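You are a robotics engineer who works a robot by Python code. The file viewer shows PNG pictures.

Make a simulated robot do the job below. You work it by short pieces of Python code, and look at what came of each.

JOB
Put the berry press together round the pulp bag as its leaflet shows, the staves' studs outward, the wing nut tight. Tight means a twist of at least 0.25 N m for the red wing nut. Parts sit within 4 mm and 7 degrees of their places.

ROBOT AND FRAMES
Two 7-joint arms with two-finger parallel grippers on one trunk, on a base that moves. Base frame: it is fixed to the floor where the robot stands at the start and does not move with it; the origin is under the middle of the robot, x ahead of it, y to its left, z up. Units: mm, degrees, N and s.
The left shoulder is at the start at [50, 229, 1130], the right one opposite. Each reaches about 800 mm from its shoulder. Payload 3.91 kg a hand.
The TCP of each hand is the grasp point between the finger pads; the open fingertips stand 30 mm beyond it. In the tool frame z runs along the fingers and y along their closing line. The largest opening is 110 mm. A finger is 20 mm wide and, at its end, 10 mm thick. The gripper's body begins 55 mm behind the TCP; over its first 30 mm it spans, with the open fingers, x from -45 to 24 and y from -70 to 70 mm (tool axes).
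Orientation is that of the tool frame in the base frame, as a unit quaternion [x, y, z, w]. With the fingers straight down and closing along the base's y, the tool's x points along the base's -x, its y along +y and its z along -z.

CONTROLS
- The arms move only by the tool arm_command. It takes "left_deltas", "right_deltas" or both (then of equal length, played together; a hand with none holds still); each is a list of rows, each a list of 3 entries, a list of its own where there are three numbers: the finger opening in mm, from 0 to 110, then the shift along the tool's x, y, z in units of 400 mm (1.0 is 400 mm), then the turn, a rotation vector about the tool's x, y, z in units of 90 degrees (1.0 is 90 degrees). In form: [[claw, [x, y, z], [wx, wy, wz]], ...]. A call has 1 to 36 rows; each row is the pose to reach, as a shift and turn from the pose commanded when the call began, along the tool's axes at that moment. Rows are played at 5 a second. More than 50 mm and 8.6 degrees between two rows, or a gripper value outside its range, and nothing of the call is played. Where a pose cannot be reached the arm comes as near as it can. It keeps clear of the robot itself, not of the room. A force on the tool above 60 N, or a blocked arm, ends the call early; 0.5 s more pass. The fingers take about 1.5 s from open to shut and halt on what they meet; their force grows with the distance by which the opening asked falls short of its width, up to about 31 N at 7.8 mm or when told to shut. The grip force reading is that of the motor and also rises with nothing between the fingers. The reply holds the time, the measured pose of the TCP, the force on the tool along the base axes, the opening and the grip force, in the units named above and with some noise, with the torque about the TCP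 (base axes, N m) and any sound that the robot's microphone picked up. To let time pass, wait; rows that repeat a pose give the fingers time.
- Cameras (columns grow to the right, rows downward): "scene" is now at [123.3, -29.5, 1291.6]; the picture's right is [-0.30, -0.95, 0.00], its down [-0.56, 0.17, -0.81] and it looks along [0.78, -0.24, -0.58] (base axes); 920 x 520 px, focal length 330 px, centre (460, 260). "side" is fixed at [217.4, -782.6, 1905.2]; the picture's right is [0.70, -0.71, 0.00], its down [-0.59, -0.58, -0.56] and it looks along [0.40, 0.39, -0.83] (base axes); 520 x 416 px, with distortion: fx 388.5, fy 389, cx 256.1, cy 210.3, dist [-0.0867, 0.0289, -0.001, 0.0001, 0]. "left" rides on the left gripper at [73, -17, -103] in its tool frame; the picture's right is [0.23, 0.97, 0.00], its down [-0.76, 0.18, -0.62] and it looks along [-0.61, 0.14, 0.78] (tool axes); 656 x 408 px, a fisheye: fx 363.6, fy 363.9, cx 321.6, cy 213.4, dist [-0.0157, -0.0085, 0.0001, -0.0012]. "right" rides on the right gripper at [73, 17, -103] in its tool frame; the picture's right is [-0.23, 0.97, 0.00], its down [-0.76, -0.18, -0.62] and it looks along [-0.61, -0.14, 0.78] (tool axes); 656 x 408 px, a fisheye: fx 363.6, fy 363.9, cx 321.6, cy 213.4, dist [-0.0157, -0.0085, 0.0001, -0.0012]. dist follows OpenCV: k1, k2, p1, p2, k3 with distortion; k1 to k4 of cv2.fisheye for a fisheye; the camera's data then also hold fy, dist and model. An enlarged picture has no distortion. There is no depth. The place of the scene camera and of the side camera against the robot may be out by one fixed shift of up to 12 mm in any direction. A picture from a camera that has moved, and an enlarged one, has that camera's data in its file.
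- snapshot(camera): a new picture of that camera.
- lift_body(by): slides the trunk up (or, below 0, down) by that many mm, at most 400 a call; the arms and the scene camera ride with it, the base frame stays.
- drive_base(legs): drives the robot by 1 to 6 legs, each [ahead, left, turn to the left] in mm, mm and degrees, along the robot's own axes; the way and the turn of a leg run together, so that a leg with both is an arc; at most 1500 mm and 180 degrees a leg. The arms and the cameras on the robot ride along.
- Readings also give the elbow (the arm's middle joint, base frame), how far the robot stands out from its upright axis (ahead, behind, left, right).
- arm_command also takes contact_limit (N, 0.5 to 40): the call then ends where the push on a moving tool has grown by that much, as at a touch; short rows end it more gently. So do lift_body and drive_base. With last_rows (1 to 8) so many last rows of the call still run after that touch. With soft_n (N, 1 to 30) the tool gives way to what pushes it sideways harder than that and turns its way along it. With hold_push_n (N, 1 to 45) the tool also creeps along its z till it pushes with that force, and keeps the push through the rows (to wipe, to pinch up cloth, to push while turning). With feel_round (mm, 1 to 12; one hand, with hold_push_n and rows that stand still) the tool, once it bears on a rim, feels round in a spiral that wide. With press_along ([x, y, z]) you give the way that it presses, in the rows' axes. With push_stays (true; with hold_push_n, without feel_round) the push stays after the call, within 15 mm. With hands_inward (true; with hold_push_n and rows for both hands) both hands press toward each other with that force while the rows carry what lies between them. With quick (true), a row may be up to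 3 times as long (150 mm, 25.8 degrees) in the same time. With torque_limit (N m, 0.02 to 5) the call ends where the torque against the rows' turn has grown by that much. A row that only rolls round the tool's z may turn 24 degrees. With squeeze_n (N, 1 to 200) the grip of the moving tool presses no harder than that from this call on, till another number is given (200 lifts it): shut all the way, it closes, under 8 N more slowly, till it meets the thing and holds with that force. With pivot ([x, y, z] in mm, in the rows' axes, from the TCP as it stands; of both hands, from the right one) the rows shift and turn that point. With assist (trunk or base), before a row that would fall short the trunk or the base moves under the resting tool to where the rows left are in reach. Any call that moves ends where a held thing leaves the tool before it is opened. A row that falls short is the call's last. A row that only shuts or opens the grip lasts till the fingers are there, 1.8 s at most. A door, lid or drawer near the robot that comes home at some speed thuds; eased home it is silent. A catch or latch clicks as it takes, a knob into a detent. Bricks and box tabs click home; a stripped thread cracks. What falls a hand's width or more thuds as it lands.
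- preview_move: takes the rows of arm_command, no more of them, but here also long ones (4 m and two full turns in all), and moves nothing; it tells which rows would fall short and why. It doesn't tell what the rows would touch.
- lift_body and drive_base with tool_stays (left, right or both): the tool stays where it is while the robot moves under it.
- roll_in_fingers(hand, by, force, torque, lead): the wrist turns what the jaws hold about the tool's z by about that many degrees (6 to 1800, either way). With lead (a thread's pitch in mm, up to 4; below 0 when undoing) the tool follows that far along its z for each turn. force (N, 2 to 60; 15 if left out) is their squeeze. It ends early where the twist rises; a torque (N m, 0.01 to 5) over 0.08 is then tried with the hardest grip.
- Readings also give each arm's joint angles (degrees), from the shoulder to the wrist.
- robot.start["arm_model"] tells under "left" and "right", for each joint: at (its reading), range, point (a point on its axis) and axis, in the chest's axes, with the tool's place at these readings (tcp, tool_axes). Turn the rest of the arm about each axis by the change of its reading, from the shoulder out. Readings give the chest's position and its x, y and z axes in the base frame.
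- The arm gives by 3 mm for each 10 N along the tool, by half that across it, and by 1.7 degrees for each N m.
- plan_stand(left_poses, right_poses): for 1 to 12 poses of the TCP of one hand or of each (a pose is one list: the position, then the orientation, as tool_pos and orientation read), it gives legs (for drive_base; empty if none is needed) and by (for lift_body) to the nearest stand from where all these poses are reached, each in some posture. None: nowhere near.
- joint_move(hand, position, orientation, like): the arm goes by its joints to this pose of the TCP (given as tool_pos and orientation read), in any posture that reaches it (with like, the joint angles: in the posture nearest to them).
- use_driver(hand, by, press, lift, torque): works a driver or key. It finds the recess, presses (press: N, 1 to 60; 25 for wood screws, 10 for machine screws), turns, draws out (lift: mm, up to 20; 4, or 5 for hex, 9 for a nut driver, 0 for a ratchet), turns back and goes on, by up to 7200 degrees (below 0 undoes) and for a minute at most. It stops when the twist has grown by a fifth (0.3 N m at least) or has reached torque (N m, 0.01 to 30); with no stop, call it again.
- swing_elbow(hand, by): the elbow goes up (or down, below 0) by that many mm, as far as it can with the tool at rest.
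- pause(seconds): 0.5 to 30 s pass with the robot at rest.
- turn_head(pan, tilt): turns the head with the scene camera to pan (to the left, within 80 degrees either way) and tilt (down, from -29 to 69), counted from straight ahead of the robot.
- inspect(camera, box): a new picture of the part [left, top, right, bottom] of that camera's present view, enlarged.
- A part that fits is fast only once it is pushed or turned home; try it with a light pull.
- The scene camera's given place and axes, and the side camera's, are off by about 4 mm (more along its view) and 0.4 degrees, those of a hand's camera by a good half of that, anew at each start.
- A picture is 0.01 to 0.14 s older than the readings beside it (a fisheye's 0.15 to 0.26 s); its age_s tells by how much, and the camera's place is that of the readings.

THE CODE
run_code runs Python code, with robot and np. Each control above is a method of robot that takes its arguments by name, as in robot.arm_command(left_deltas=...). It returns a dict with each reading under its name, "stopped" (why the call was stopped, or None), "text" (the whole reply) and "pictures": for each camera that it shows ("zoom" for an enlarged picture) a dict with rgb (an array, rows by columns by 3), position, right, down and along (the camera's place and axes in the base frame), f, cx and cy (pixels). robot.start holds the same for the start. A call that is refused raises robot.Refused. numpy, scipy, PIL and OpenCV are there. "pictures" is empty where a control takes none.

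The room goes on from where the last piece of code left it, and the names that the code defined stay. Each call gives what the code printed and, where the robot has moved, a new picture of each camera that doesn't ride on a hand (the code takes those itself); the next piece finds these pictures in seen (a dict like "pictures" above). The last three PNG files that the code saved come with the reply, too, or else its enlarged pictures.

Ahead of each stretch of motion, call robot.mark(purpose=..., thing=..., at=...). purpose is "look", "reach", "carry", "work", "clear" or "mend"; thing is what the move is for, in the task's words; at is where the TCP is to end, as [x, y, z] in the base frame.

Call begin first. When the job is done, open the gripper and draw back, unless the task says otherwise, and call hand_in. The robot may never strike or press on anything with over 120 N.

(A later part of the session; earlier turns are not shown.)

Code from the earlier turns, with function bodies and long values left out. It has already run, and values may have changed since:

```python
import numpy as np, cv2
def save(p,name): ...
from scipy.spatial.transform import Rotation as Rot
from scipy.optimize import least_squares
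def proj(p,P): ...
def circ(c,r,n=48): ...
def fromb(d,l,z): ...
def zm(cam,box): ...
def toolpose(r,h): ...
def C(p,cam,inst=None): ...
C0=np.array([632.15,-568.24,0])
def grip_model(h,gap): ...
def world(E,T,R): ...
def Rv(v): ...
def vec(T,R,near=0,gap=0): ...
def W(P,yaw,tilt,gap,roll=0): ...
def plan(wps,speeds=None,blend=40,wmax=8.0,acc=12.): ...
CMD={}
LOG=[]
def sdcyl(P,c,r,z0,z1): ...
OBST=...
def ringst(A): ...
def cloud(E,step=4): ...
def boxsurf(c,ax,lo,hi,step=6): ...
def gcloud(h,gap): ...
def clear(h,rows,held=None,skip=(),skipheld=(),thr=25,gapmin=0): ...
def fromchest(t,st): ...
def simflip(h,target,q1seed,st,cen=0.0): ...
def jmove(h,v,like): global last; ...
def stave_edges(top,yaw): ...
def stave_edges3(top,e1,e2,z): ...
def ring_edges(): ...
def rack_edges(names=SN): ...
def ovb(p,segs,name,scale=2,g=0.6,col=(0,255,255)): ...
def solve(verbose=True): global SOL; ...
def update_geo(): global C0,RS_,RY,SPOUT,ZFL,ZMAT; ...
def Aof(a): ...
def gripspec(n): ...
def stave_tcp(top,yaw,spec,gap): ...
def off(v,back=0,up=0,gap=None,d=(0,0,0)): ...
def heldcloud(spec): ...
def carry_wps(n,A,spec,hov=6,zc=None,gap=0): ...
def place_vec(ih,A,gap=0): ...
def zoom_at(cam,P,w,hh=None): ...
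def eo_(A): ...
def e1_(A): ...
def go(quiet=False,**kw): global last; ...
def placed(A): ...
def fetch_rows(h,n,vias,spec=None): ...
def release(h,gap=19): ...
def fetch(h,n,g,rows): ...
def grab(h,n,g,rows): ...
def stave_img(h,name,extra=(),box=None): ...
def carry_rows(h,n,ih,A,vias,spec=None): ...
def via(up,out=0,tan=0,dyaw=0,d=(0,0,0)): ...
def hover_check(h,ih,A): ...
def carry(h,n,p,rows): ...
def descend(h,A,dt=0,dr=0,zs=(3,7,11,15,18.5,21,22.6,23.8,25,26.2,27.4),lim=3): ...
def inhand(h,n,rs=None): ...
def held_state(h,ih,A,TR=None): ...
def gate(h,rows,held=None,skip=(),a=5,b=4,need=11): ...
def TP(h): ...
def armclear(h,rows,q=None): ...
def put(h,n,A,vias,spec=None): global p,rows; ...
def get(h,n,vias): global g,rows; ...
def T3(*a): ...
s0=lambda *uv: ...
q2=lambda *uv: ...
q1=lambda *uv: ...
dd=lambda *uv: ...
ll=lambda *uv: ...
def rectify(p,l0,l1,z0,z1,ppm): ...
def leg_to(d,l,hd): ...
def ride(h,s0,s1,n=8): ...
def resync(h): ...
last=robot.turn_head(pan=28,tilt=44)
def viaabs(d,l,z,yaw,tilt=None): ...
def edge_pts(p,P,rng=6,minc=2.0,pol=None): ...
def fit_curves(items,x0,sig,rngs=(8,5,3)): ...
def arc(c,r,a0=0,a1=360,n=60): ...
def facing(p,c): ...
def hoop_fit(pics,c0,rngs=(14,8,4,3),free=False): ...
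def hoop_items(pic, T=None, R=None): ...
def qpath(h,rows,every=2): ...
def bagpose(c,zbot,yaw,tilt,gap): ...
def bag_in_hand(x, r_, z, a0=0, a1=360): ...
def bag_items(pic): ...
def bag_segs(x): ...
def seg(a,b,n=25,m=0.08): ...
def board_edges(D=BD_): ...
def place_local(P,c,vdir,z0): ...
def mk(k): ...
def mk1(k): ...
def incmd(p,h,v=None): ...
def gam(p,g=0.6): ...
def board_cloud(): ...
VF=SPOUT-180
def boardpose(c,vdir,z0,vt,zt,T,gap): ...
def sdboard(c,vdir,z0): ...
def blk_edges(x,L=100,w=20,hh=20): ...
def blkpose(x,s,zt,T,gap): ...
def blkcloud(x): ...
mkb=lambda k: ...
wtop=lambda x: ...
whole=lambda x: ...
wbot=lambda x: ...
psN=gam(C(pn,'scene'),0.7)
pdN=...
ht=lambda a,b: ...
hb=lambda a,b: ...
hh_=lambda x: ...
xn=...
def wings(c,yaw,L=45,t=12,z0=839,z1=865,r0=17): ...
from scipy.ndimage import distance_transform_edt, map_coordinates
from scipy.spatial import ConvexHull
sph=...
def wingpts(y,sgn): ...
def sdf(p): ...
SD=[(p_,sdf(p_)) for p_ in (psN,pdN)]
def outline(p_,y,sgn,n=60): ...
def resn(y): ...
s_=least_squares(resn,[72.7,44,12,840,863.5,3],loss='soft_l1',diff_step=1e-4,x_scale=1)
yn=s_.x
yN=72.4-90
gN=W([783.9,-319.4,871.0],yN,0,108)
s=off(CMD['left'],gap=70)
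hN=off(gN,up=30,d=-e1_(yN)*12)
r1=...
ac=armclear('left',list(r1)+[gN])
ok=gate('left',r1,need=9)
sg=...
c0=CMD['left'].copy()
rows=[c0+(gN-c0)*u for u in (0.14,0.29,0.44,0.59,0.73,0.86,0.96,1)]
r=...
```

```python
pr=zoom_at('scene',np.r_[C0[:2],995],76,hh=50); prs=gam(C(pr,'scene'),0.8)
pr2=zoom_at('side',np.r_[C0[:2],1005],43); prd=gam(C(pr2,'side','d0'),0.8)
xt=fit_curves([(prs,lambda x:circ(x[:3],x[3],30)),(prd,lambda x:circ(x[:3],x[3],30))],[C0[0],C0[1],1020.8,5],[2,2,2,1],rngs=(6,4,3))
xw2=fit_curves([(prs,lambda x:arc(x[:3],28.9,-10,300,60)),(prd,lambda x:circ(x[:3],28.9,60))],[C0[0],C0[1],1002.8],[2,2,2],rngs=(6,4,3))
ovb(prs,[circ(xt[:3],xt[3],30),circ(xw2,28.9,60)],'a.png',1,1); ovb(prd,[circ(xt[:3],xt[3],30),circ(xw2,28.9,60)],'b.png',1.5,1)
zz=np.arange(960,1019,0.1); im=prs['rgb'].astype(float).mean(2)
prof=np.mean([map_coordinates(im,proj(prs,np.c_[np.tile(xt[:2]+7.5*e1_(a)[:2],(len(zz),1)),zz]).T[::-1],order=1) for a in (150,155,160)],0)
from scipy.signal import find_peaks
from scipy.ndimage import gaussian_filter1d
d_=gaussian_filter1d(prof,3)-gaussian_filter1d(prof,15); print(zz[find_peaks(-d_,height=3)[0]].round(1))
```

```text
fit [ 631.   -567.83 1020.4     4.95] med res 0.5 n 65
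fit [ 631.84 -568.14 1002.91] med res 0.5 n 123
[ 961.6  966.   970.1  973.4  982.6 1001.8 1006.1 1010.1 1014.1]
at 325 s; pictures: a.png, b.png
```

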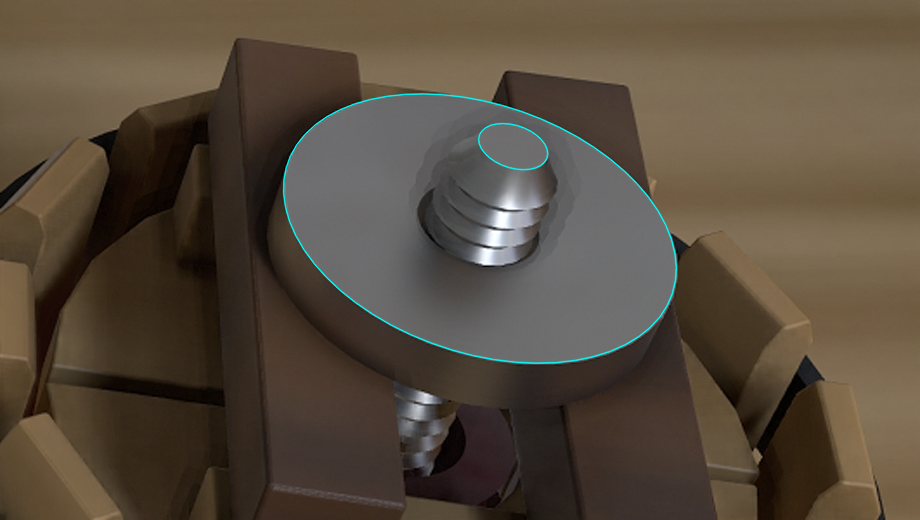

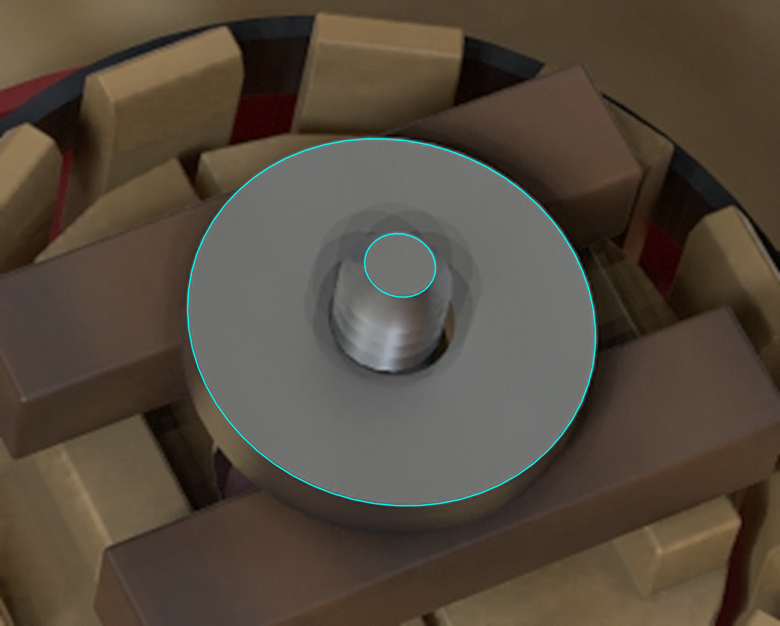

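```python
g=CMD['left'].copy(); OBST.pop('nut',None)
ROD=np.array([631.0,-567.83,1020.4]); eN=np.array([1.1,0,40.5])
heldN=np.vstack([circ([1.1,0,z],r_,24) for z in (16.5,40.5) for r_ in (8.5,18)]+[boxsurf([1.1,0,0],np.eye(3),[-6,-45,7],[6,45,32.3])])
Y0=58
hN=W([0,0,0],Y0,0,0); hN[:3]=ROD+[0.9,0.3,6]-Rv(hN)@eN; print(hN)
rowsN=plan([off(g,gap=0),off(g,up=40,d=-e1_(yN)*18,gap=0),W(fromb(770,-270,1040),15,0,0),off(hN,up=20,d=e1_(VF+90)*50)-np.array([0,0,0,12,0,0,0]),off(hN,up=10),hN],[16,36,32,16,8],blend=[22,55,35,8],acc=8)
qpath('left',rowsN,2); ac=armclear('left',rowsN); print(ac)
rk=[off(v,gap=89) for v in rowsN]; ok=gate('left',rk,heldN,need=9)
turn=[W(hN[:3]-[0,0,12],y_,0,108) for y_ in np.arange(Y0,Y0-320,-20)]
print(clear('left',turn,thr=60)); print(armclear('left',turn,q=ac[2]))
if ok and ac[1]>4:
    robot.mark(purpose='carry',thing='wing nut',at=(hN[:3]-[0,0,10]).round(1).tolist())
    r=go(left=list(rowsN)+[rowsN[-1]]*2)
    print([l for l in r['text'].split('\n') if 'joints allow' in l])
    nb=CMD['left'][:3]+Rv(CMD['left'])@eN
    nv=lambda b:[circ(b,18,50),circ(b+[0,0,24],18,50),circ(b+[0,0,24],8.5,30)]
    pz=zm('left',[230,70,430,250]); pzc=gam(incmd(pz,'left'),0.8); ovb(pzc,nv(nb)+[circ(np.r_[xw2[:2],1002.9],28.9,60)],'a.png',1.3,1)
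    pzs=gam(C(zoom_at('scene',np.r_[C0[:2],1030],100),'scene'),0.8); ovb(pzs,nv(nb)+[circ(ROD,5,30)],'b.png',1,1)
    pds=gam(C(zoom_at('side',np.r_[C0[:2],1030],50),'side','d0'),0.8); ovb(pds,nv(nb)+[circ(ROD,5,30)],'c.png',1.5,1)
```

```text
[ 632.48 -566.6  1066.9    58.      0.      0.      0.  ]
0 [ 823. -189.  876.] [-18.   0.] [ 69.  49. -90.  81.  78. -72.  56.] dq 1.0 0.0
2 [ 811. -188.  904.] [-17.   0.] [ 71.  51. -89.  87.  79. -75.  60.] dq 3.0 0.0
4 [ 796. -211.  948.] [-8.  0.] [ 75.  50. -87.  92.  80. -81.  73.] dq 8.0 0.0
6 [ 780. -247. 1003.] [6. 0.] [ 80.  46. -85.  94.  83. -89.  92.] dq 10.0 0.0
8 [ 763. -294. 1045.] [20.  0.] [ 84.  39. -83.  91.  86. -94. 111.] dq 9.0 0.0
10 [ 746. -349. 1067.] [33.  0.] [ 87.  29. -83.  85.  87. -96. 128.] dq 8.0 0.0
12 [ 730. -402. 1082.] [45.  0.] [ 89.  19. -83.  76.  88. -97. 141.] dq 6.0 0.0
14 [ 720. -438. 1081.] [53.  0.] [ 90.  12. -83.  69.  87. -96. 149.] dq 3.0 0.0
16 [ 715. -457. 1072.] [58.  0.] [ 89.   8. -84.  64.  87. -95. 153.] dq 2.0 0.0
({'shelf': (13, 0)}, 18, array([ 89.,   8., -85.,  64.,  87., -94., 153.]), array([ 675., -160., 1236.]))
gate True 18 {'shelf': (12.8, 0.0), 'mat': (15.2, 0.0), 'held:mat': (4.7, 0.0), 'held:rod': (6.2, 17.0), 'held:washerset': (23.6, 17.0)} mid {'held:rod': (25.7, 8.0)} every row is in reach
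{'rod': (45.5, 5.0), 'r97': (54.2, 8.0), 'r67': (54.2, 9.5), 'r37': (54.2, 11.0), 'r-83': (54.2, 8.0), 'r-113': (54.2, 9.0), 'r-143': (54.2, 11.0), 'boardF': (52.1, 1.0), 'boardN': (52.1, 1.0), 'blockR': (32.6, 0.5), 'blockL': (32.6, 0.0), 'washerset': (32.4, 14.5), 'r7': (54.2, 12.5), 'r-173': (54.2, 12.5), 'r157': (54.2, 14.0), 'r-23': (54.2, 14.0), 'r127': (54.2, 15.0), 'r-53': (54.2, 15.0)}
({}, 19, array([  90.,    9.,  -89.,   65.,   90.,  -91., -147.]), array([ 675., -159., 1241.]))
t=329.2 n=20 left pose [ 630.8  -567.2  1066.2    57.9    -0.21    0.15] err [-1.68 -0.6  -0.7  -0.1  -0.21  0.15] F [-0.4, 0.2, -2.3] M [0.0, -0.01, 0.03] gap 89.5 30.9 q [88.5, 8.3, -82.8, 64.8, 85.7, -95.4, 153.5]
["left joints allow a turn about the tool's z of: [320.0, -20.0]"]
at 329 s; pictures: scene, side, a.png, b.png, c.png
```

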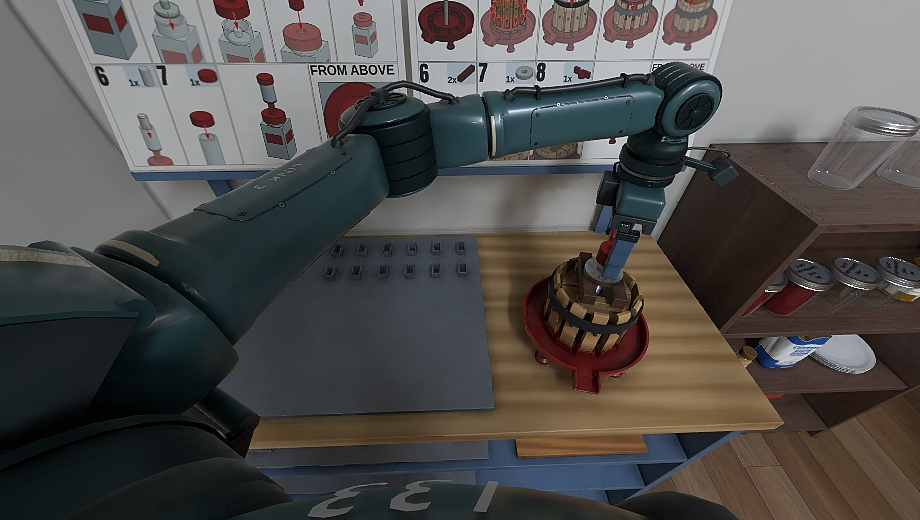

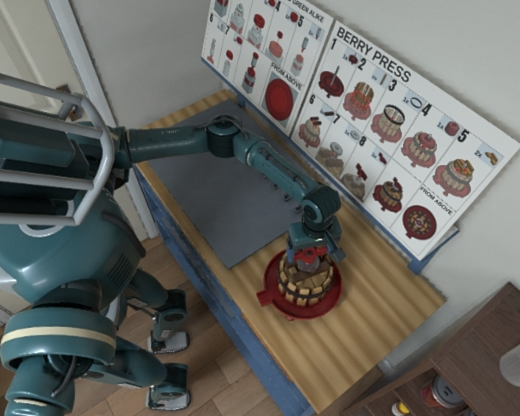

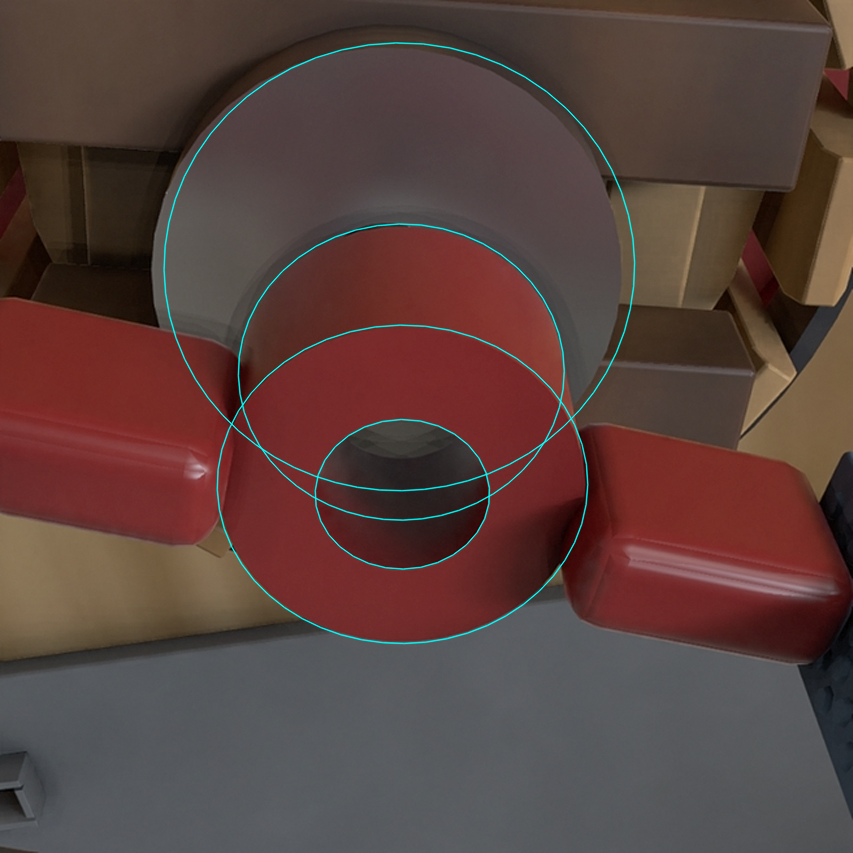

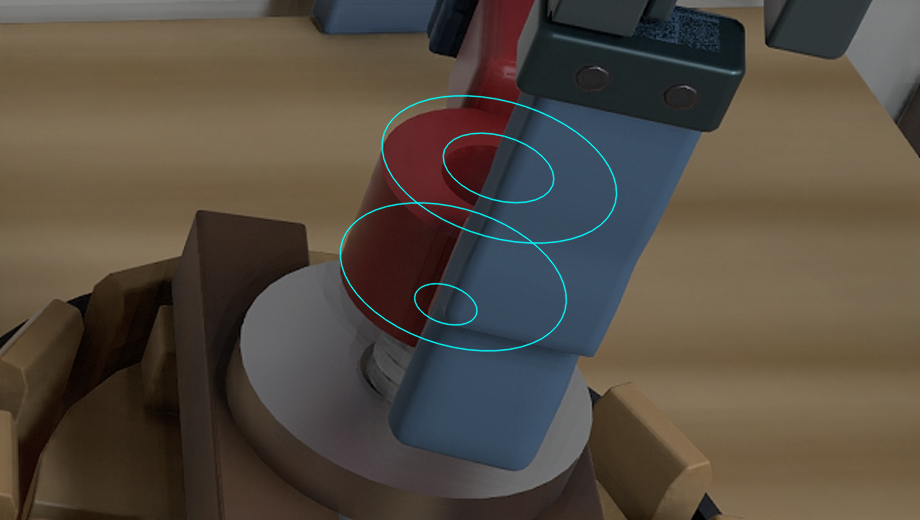

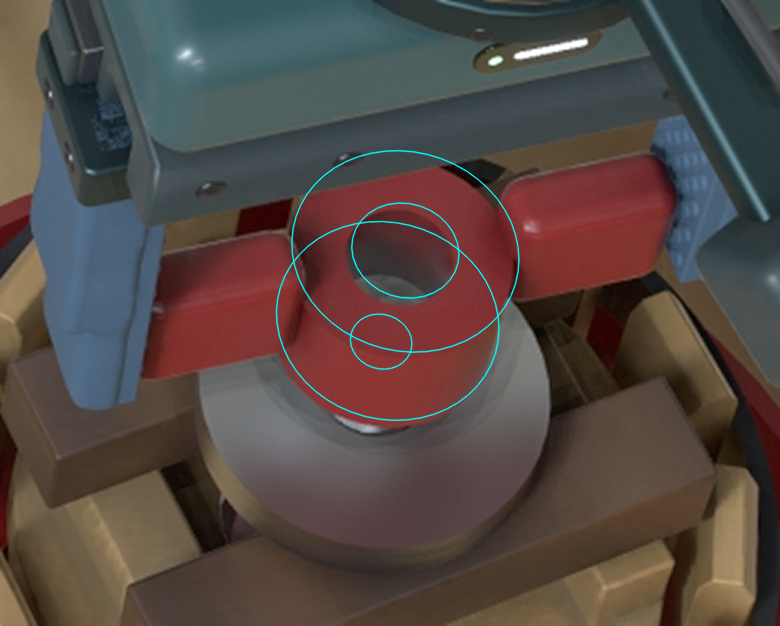

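```python
Z24=np.array([0,0,24.])
xf=fit_curves([(pzs,lambda x:arc(x+Z24,18,0,110,30)),(pzs,lambda x:arc(x+Z24,8.5,0,130,20)),(pzs,lambda x:arc(x,18,80,130,20)),(pds,lambda x:circ(x+Z24,8.5,30)),(pds,lambda x:arc(x,18,180,290,30))],nb+np.array([-1,-0.3,-1.3]),[3,3,3],rngs=(10,6,3))
print('nut bottom - rod',xf-ROD,'minus cmd',xf-nb)
ovb(pzs,nv(xf),'b.png',1,1); ovb(pds,nv(xf),'c.png',1.5,1)
xh=fit_curves([(pzc,lambda x:arc([x[0],x[1],1002.9+x[2]],28.9,160,320,40))],[xw2[0]+1.3,xw2[1]-0.5,-0.5],[3,3,0.5],rngs=(10,6,3))
xq=fit_curves([(pzc,lambda x:circ(x+Z24,8.5,30)),(pzc,lambda x:arc(x+Z24,18,10,110,30)),(pzc,lambda x:arc(x,18,190,290,30))],nb,[3,3,2],rngs=(8,5,3))
print('hand cam: washer',xh[:2]-xw2[:2],'nut in tool',(xq-CMD['left'][:3])@Rv(CMD['left']))
```

```text
fit [ 630.9  -567.28 1024.68] med res 0.3 n 131
nut bottom - rod [-0.1   0.55  4.28] minus cmd [-1.    0.25 -1.72]
fit [ 633.5  -568.14   -0.08] med res 0.24 n 43
fit [ 632.15 -566.82 1025.15] med res 0.26 n 94
hand cam: washer [ 1.66 -0.  ] nut in tool [ 0.37  0.16 41.75]
at 329 s; pictures: b.png, c.png
```

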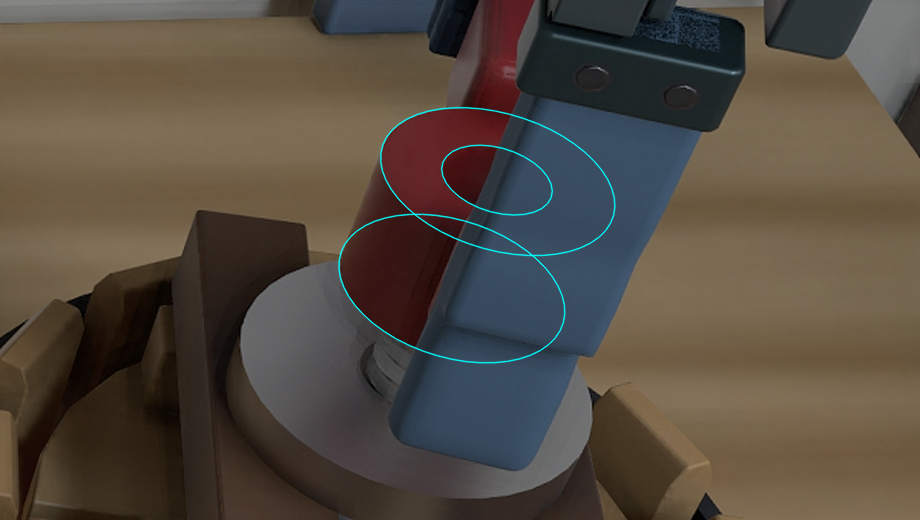

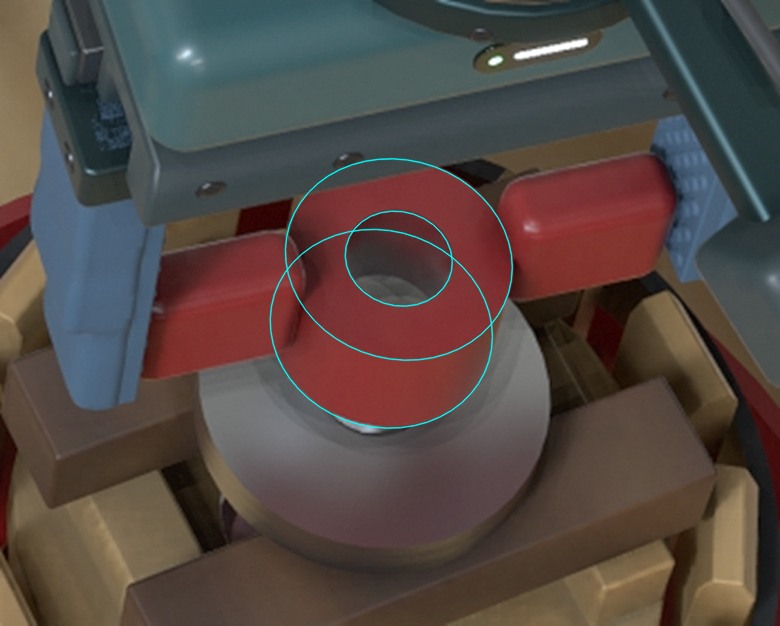

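```python
c0=CMD['left'].copy(); c1=off(c0,d=(0.35,-0.45,0))
rows=[off(c1,up=-u) for u in (2,4,5.8,7.3,8.6,9.8,11,12.2,13.4)]
r=go(left=rows,contact_limit=3)
print(CMD['left']-c0)
def nutfit(guess,show=True):
    global pzs,pds
    pzs=gam(C(zoom_at('scene',np.r_[C0[:2],1025],100),'scene'),0.8); pds=gam(C(zoom_at('side',np.r_[C0[:2],1025],50),'side','d0'),0.8)
    xf=fit_curves([(pzs,lambda x:arc(x+Z24,8.5,0,130,20)),(pzs,lambda x:arc(x+Z24,18,0,110,30)),(pzs,lambda x:arc(x,18,80,130,20)),(pds,lambda x:circ(x+Z24,8.5,30)),(pds,lambda x:arc(x,18,180,290,30))],guess,[3,3,3],rngs=(10,6,3))
    if show: ovb(pzs,nv(xf),'b.png',1,1); ovb(pds,nv(xf),'c.png',1.5,1)
    return xf
xf2=nutfit(xf+(CMD['left']-c0)[:3]); print(xf2-ROD)
save(gam(zm('left',[230,70,430,250]),0.7),'a.png')
```

```text
t=330.8 n=9 left pose [ 631.8  -567.8  1060.3    57.8    -0.31    0.09] err [-1.03 -0.75  0.01 -0.2  -0.31  0.09] F [-1.1, -0.3, -2.5] M [0.04, -0.01, -0.02] gap 89.5 31.3 q [88.0, 8.2, -83.0, 64.6, 85.3, -94.9, 153.3]
  >> ["stopped in row 5 (left hand): the force on the tool changed by as much as was asked; the commanded pose now lies on the row's line, as far along as the tool got"]
[ 0.35 -0.45 -6.61  0.    0.    0.    0.  ]
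fit [ 631.01 -567.86 1018.86] med res 0.26 n 133
[ 0.01 -0.03 -1.54]
at 331 s; pictures: scene, side, b.png, c.png, a.png
```

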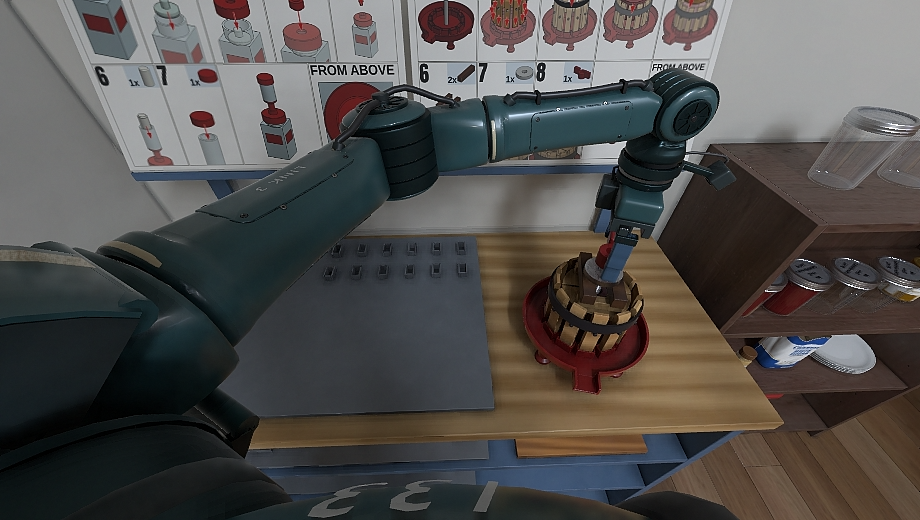

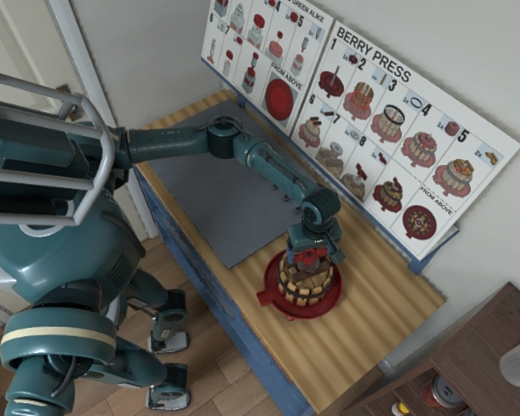

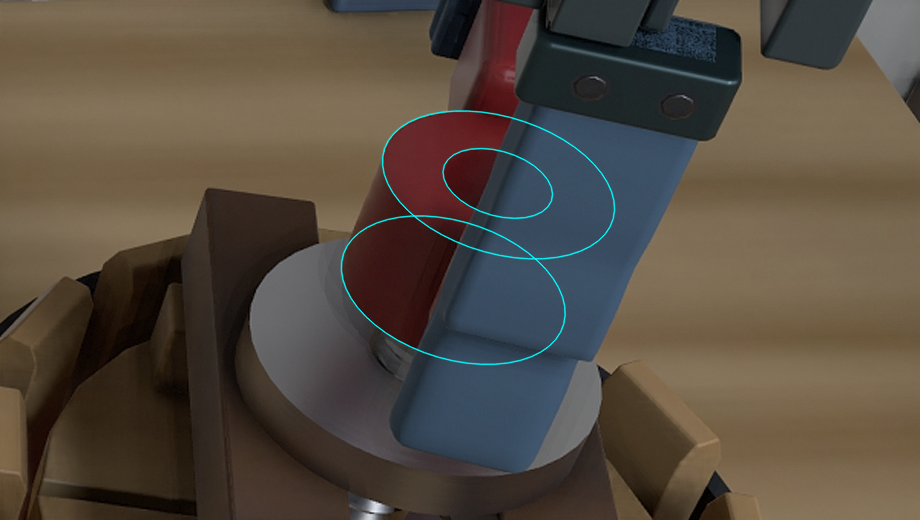

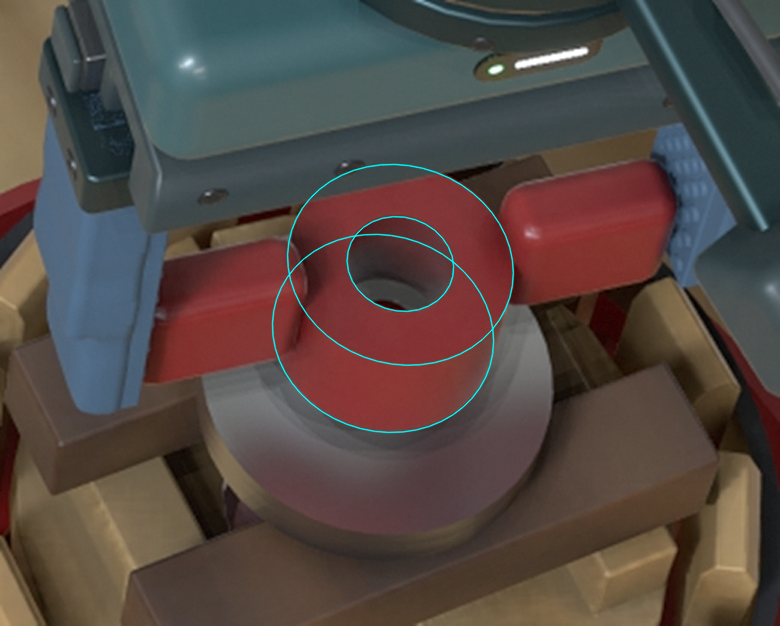

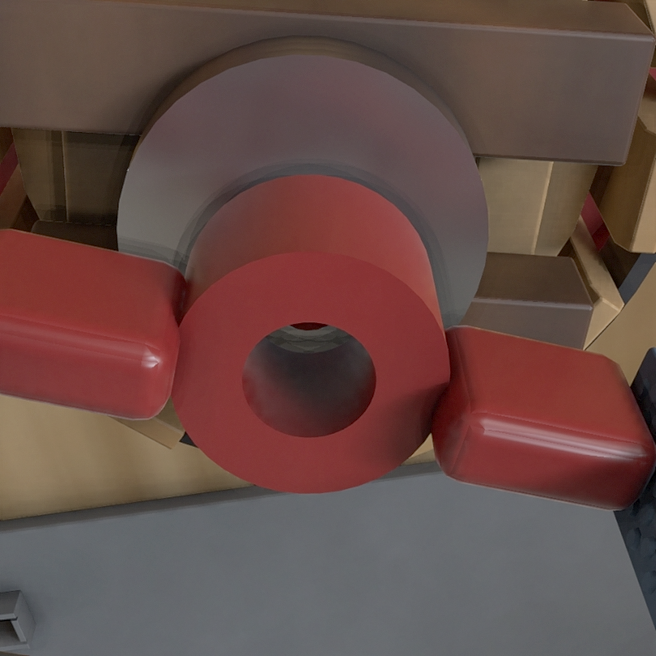

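```python
def angs(total,step,ramp=(0.35,0.75)):
    n=int(np.ceil((abs(total)-2*sum(ramp)*step)/step)); w=np.r_[ramp,np.ones(n),ramp[::-1]]
    return np.cumsum(w)/w.sum()*total
def report(r):
    T,R=toolpose(r,'left'); m=vec(T,R,CMD['left'][3])
    print('t',r['time'],'pose',m[:6],'F',r['left_force'],'M',r['left_moment'],'gap',r['left_finger_gap'],r['left_grip_force'],'q7',r['left_joint angles'][6])
    ex=[l for l in r['text'].split('\n') if not any(l.startswith(k) for k in ('time','left_','right_','trunk travel','robot x','stands out','chest','head pan','stops so'))]
    print('  >>',ex); return m
robot.mark(purpose='work',thing='wing nut',at=(CMD['left'][:3]-[0,0,16]).round(1).tolist())
A=angs(300,15); print(len(A))
rows=[[0,[0,0,0],[0,0,a/90]] for a in A]
PV=[0.8,0.1,0]
try:
    r=robot.arm_command(left_deltas=rows,hold_push_n=4,torque_limit=0.2,pivot=PV); last=r; LOG.append(r)
    cprev=CMD['left'].copy(); CMD['left'][3]-=300
    m=report(r)
except robot.Refused as e: print('refused',e)
```

```text
22
t 335.6 pose [ 630.1  -567.4  1057.4  -242.1    -0.29    0.18] F [0.6, 0.1, 1.7] M [-0.03, 0.0, 0.04] gap 89.5 30.4 q7 -146.7
  >> ["left joints allow a turn about the tool's z of: [20.0, -320.0]"]
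at 336 s; pictures: scene, side
```

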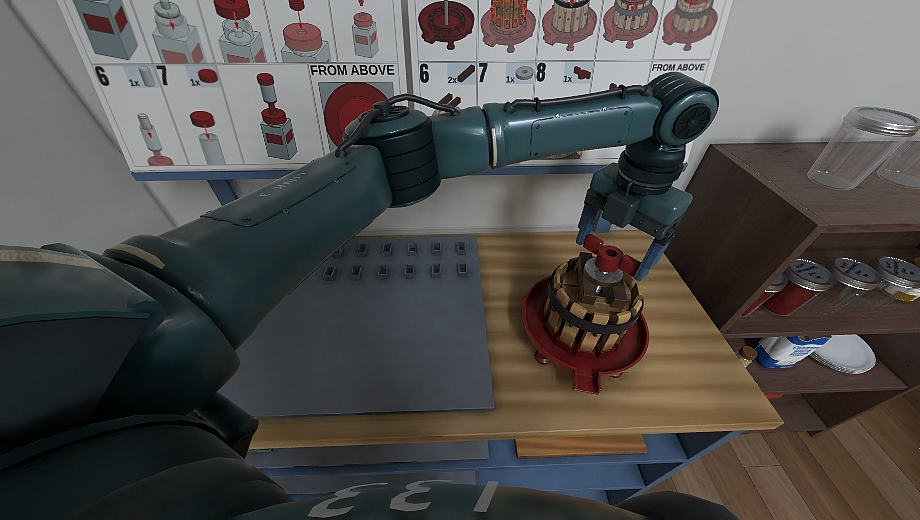

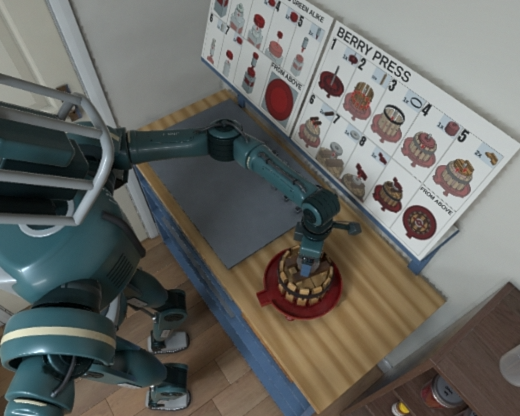

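```python
def nutfit(guess,show=True,side=False):
    global pzs,pds
    pzs=gam(C(zoom_at('scene',np.r_[C0[:2],1020],110),'scene'),0.8); pds=gam(C(zoom_at('side',np.r_[C0[:2],1020],55),'side','d0'),0.8)
    best=None
    xf=fit_curves([(pzs,lambda x:circ(x+Z24,8.5,30)),(pzs,lambda x:arc(x,18,110,200,20))],guess,[0.15,0.15,4],rngs=(12,7,3))
    if show: ovb(pzs,nv(xf),'b.png',1,1); ovb(pds,nv(xf),'c.png',1.5,1)
    return xf
xf3=nutfit(np.r_[ROD[:2],1015.8]); print(xf3-ROD)
save(gam(zm('left',[170,0,500,300]),0.7),'a.png')
```

```text
fit [ 630.94 -567.87 1015.5 ] med res 0.25 n 54
[-0.06 -0.04 -4.9 ]
at 336 s; pictures: b.png, c.png, a.png
```

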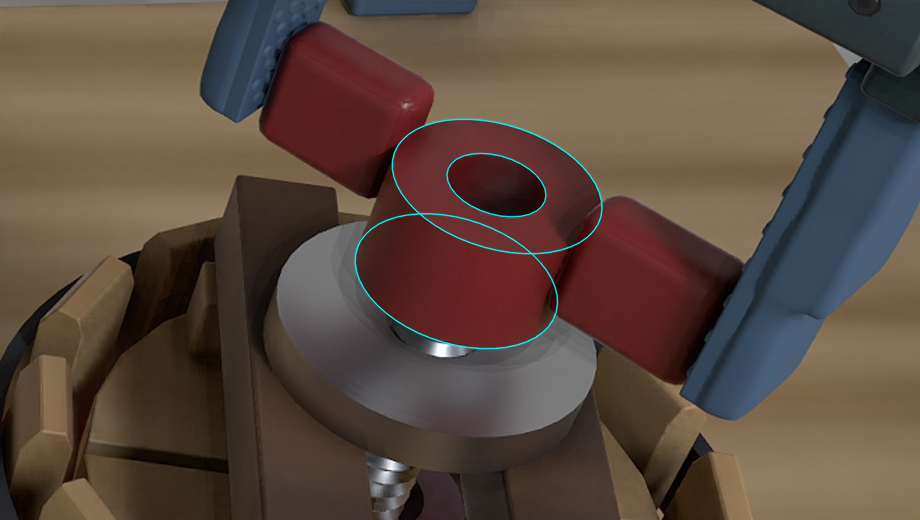

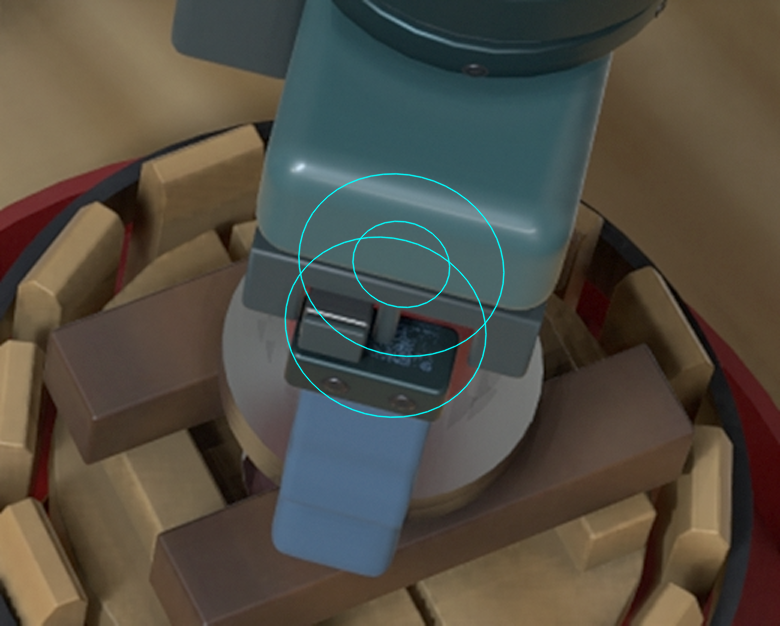

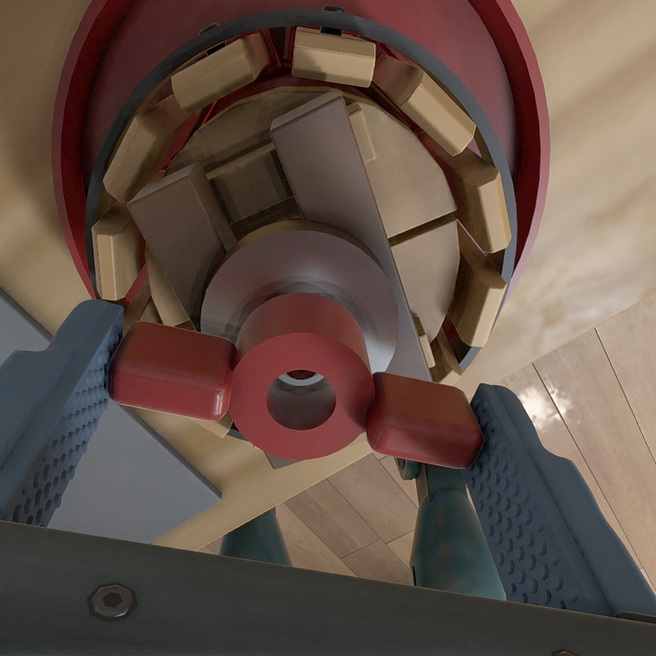

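```python
TURN=300
def back(shift=(0,0,0),total=180,op=101):
    global last
    A=angs(total,23.5,(0.4,0.8)); sh=np.array(shift,float)/400
    rows=[[op,[0,0,0],[0,0,0]]]+[[op,(sh*a/total).tolist(),[0,0,-a/90]] for a in A]+[[0,sh.tolist(),[0,0,-total/90]]]
    r=robot.arm_command(left_deltas=rows); last=r; LOG.append(r); CMD['left'][3]+=total; return r
def fwd(total=180,step=23,ramp=(0.55,),tl=0.2):
    global last,TURN
    A=angs(total,step,ramp)
    rows=[[0,[0,0,4*a/360/400],[0,0,a/90]] for a in A]
    r=robot.arm_command(left_deltas=rows,torque_limit=tl); last=r; LOG.append(r)
    if not r['stopped']: CMD['left'][3]-=total; TURN+=total
    return r
r=back(shift=(0.8,0.1,0)); report(r)
save(gam(zm('left',[170,0,500,300]),0.7),'a.png')
F=np.array(r['left_force'])
if not r['stopped'] and abs(r['left_finger_gap']-89.5)<1.2 and np.linalg.norm(F)<8:
    r=fwd(); report(r)
    x4=nutfit(np.r_[ROD[:2],1013.5]); print(x4-ROD)
```

```text
t 339.7 pose [ 632.   -568.3  1055.2   -62.01   -0.22   -0.14] F [-0.7, 1.1, -0.4] M [-0.02, -0.04, 0.02] gap 89.5 30.6 q7 32.3
  >> ["left joints allow a turn about the tool's z of: [200.0, -140.0]"]
t 342.0 pose [ 632.1  -567.2  1054.9  -242.26   -0.12   -0.2 ] F [-1.3, 3.3, -0.2] M [-0.36, 0.08, 0.07] gap 89.6 30.9 q7 -146.8
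  >> ["left joints allow a turn about the tool's z of: [20.0, -320.0]"]
fit [ 630.84 -567.89 1013.74] med res 0.24 n 54
[-0.16 -0.06 -6.66]
at 342 s; pictures: scene, side, a.png, b.png, c.png
```

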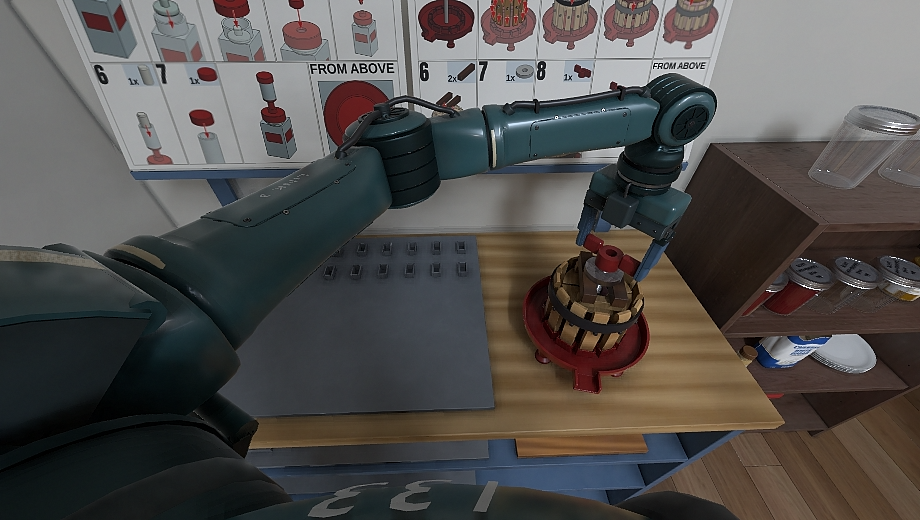

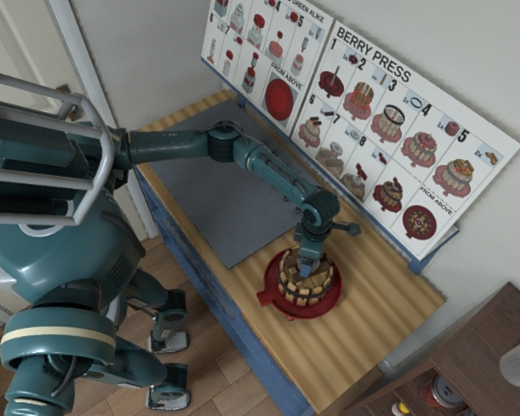

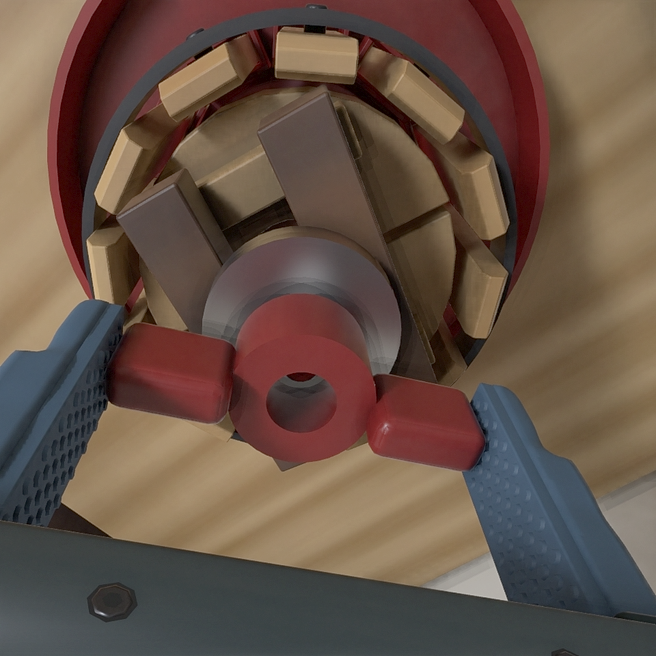

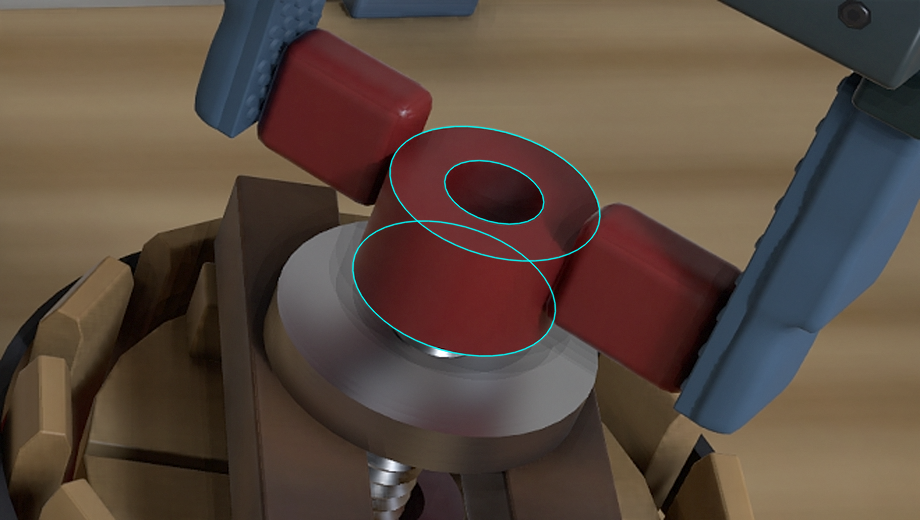

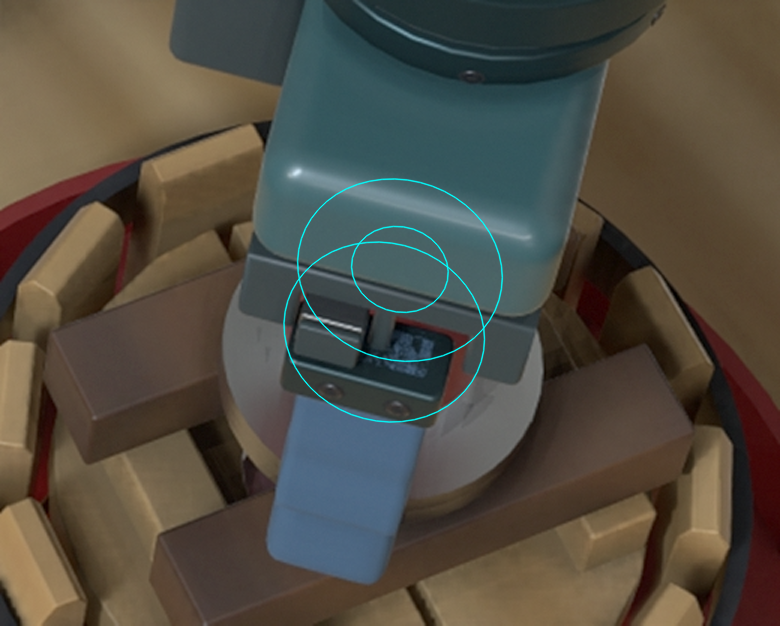

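```python
def back(dP=(0,0,0),dR=(0,0,0),total=180,op=101):
    global last
    R0=Rv(CMD['left']); sh=(R0.T@np.array(dP,float)/400).tolist(); Rt=Rot.from_rotvec(R0.T@np.array(dR,float),degrees=True)
    rv=lambda a:((Rt*Rot.from_euler('z',-a,degrees=True)).as_rotvec(degrees=True)/90).tolist()
    A=angs(total,23.0,(0.4,0.8))
    rows=[[op,[0,0,0],[0,0,0]]]
    if np.any(dR): rows+=[[op,sh,rv(7)]]; A=7+angs(total-7,23.0,(0.75,))[:-1]; A=np.r_[A,total-4,total]
    rows+=[[op,sh,rv(a)] for a in A]+[[0,sh,rv(total)]]
    r=robot.arm_command(left_deltas=rows); last=r; LOG.append(r); CMD['left'][3]+=total; return r
try:
    r=back(dP=(-0.1,0.25,0),dR=(-0.3,0.07,0)); report(r)
    if not r['stopped'] and abs(r['left_finger_gap']-89.5)<1.2 and np.linalg.norm(r['left_force'])<8:
        r=fwd(); report(r)
        x4=nutfit(np.r_[ROD[:2],1011.6]); print(x4-ROD)
except robot.Refused as e: print('refused',e)
```

```text
t 346.8 pose [ 632.1  -568.1  1054.9   -62.01    0.06    0.1 ] F [0.3, -0.3, 1.9] M [0.01, -0.02, -0.07] gap 89.5 30.8 q7 32.3
  >> ["left joints allow a turn about the tool's z of: [200.0, -140.0]"]
t 349.0 pose [ 630.8  -567.1  1052.9  -242.26   -0.04    0.16] F [1.7, -2.1, 3.6] M [0.34, -0.06, 0.02] gap 89.5 30.9 q7 -147.0
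  >> ["left joints allow a turn about the tool's z of: [20.0, -320.0]"]
fit [ 630.93 -567.86 1011.52] med res 0.25 n 54
[-0.07 -0.03 -8.88]
at 349 s; pictures: scene, side, b.png, c.png
```

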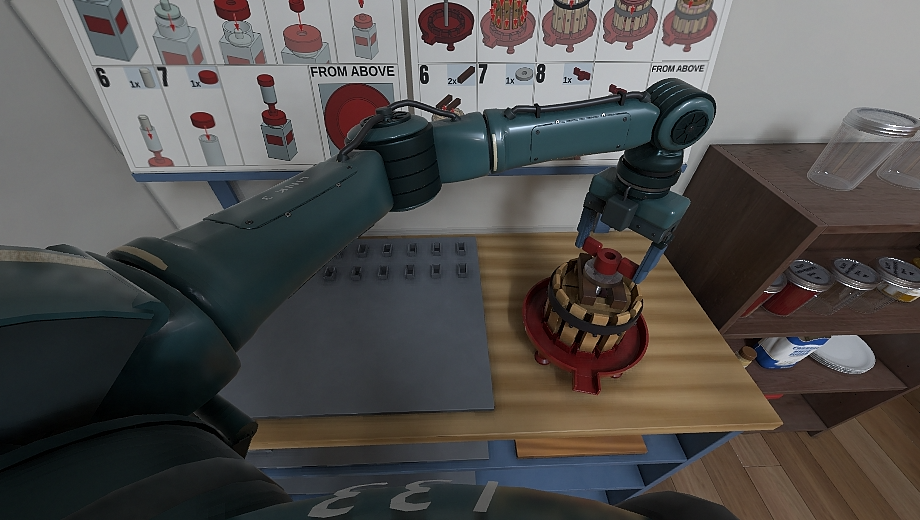

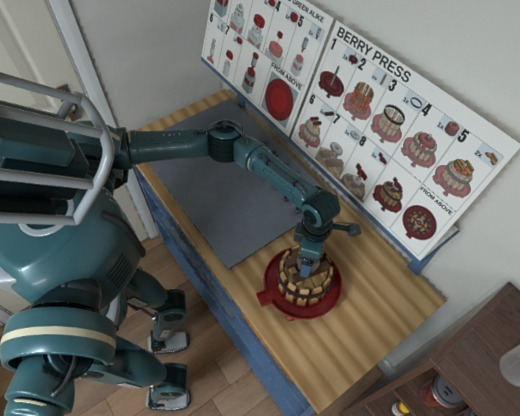

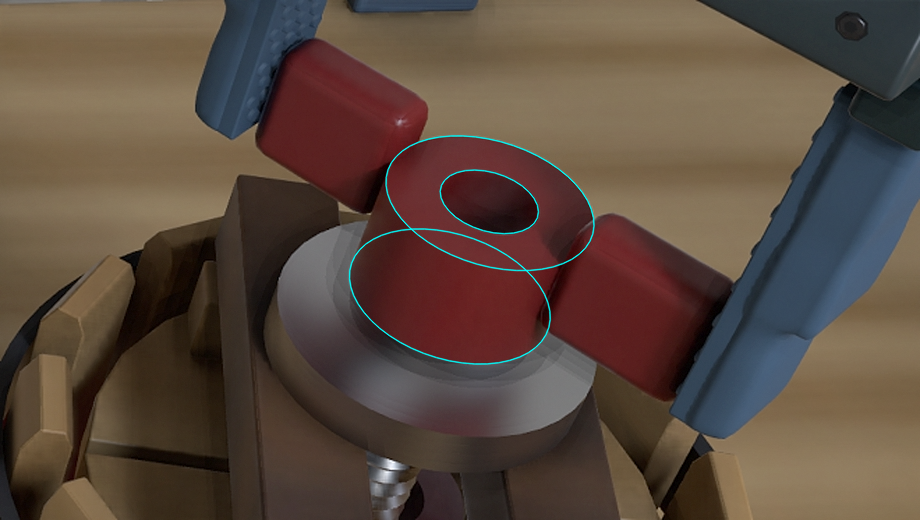

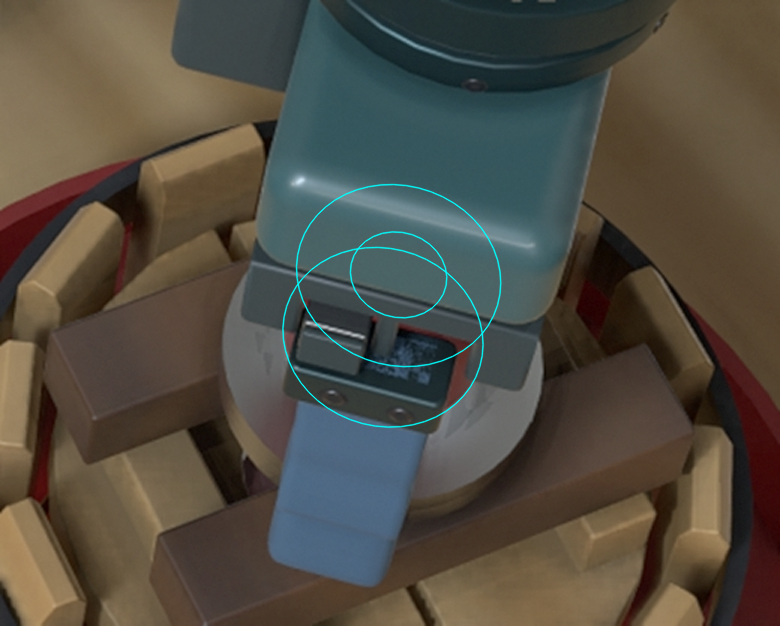

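```python
for i in range(4):
    r=back(dP=(0.05,-0.12,0),dR=(0.145,-0.03,0)) if i==0 else back()
    report(r)
    if r['stopped'] or abs(r['left_finger_gap']-89.5)>1.2 or np.linalg.norm(r['left_force'])>8: break
    r=fwd(); report(r)
    x4=nutfit(np.r_[ROD[:2],x4[2]-2]); print('gap to washer',x4[2]-1002.9,x4[:2]-ROD[:2])
    if r['stopped'] or np.linalg.norm(r['left_force'])>8 or (x4[2]-1002.9<2.2): break
```

```text
t 353.5 pose [ 631.6  -567.3  1052.    -62.01    0.16    0.04] F [1.1, 0.6, 0.4] M [-0.03, 0.04, -0.01] gap 89.6 30.3 q7 32.0
  >> ["left joints allow a turn about the tool's z of: [200.0, -140.0]"]
t 355.8 pose [ 630.5  -567.6  1050.7  -242.26    0.1    -0.06] F [-0.3, 3.2, -0.4] M [-0.01, -0.03, 0.01] gap 89.6 30.8 q7 -147.3
  >> ["left joints allow a turn about the tool's z of: [20.0, -330.0]"]
fit [ 630.96 -567.84 1009.62] med res 0.24 n 54
gap to washer 6.721773117462135 [-0.04 -0.01]
t 359.6 pose [ 630.7  -568.1  1050.4   -61.75   -0.02   -0.26] F [0.8, -1.6, 0.1] M [0.22, 0.03, -0.02] gap 89.6 31.2 q7 32.3
  >> ["left joints allow a turn about the tool's z of: [200.0, -150.0]"]
t 361.9 pose [ 631.7  -567.1  1048.6  -242.26    0.08   -0.31] F [-2.0, 0.8, -0.4] M [0.06, 0.28, 0.02] gap 89.6 31.0 q7 -147.2
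  >> ["left joints allow a turn about the tool's z of: [20.0, -330.0]"]
fit [ 630.78 -567.85 1007.71] med res 0.25 n 53
gap to washer 4.810588888056827 [-0.22 -0.02]
t 365.7 pose [ 631.6  -569.   1048.7   -62.01    0.14   -0.22] F [0.5, -1.0, -0.6] M [0.29, 0.01, 0.01] gap 89.6 30.9 q7 32.0
  >> ["left joints allow a turn about the tool's z of: [200.0, -150.0]"]
t 368.0 pose [ 630.4  -567.4  1045.9  -242.1     0.14   -0.22] F [1.3, 4.2, 0.5] M [0.06, 0.33, 0.02] gap 89.6 31.1 q7 -147.0
  >> ["left joints allow a turn about the tool's z of: [20.0, -330.0]"]
fit [ 630.86 -567.86 1005.77] med res 0.25 n 54
gap to washer 2.871759346084559 [-0.14 -0.03]
t 371.8 pose [ 630.6  -567.8  1045.8   -62.01    0.04   -0.16] F [-1.3, 3.9, 0.2] M [-0.03, -0.2, 0.01] gap 89.6 31.0 q7 32.1
  >> ["left joints allow a turn about the tool's z of: [200.0, -150.0]"]
t 374.1 pose [ 631.3  -568.3  1043.7  -242.01   -0.02   -0.26] F [0.1, -0.5, -0.2] M [-0.01, 0.03, 0.06] gap 89.6 31.1 q7 -146.9
  >> ["left joints allow a turn about the tool's z of: [20.0, -330.0]"]
fit [ 630.95 -567.86 1003.63] med res 0.24 n 54
gap to washer 0.7313682079914088 [-0.05 -0.03]
at 374 s; pictures: scene, side, b.png, c.png
```

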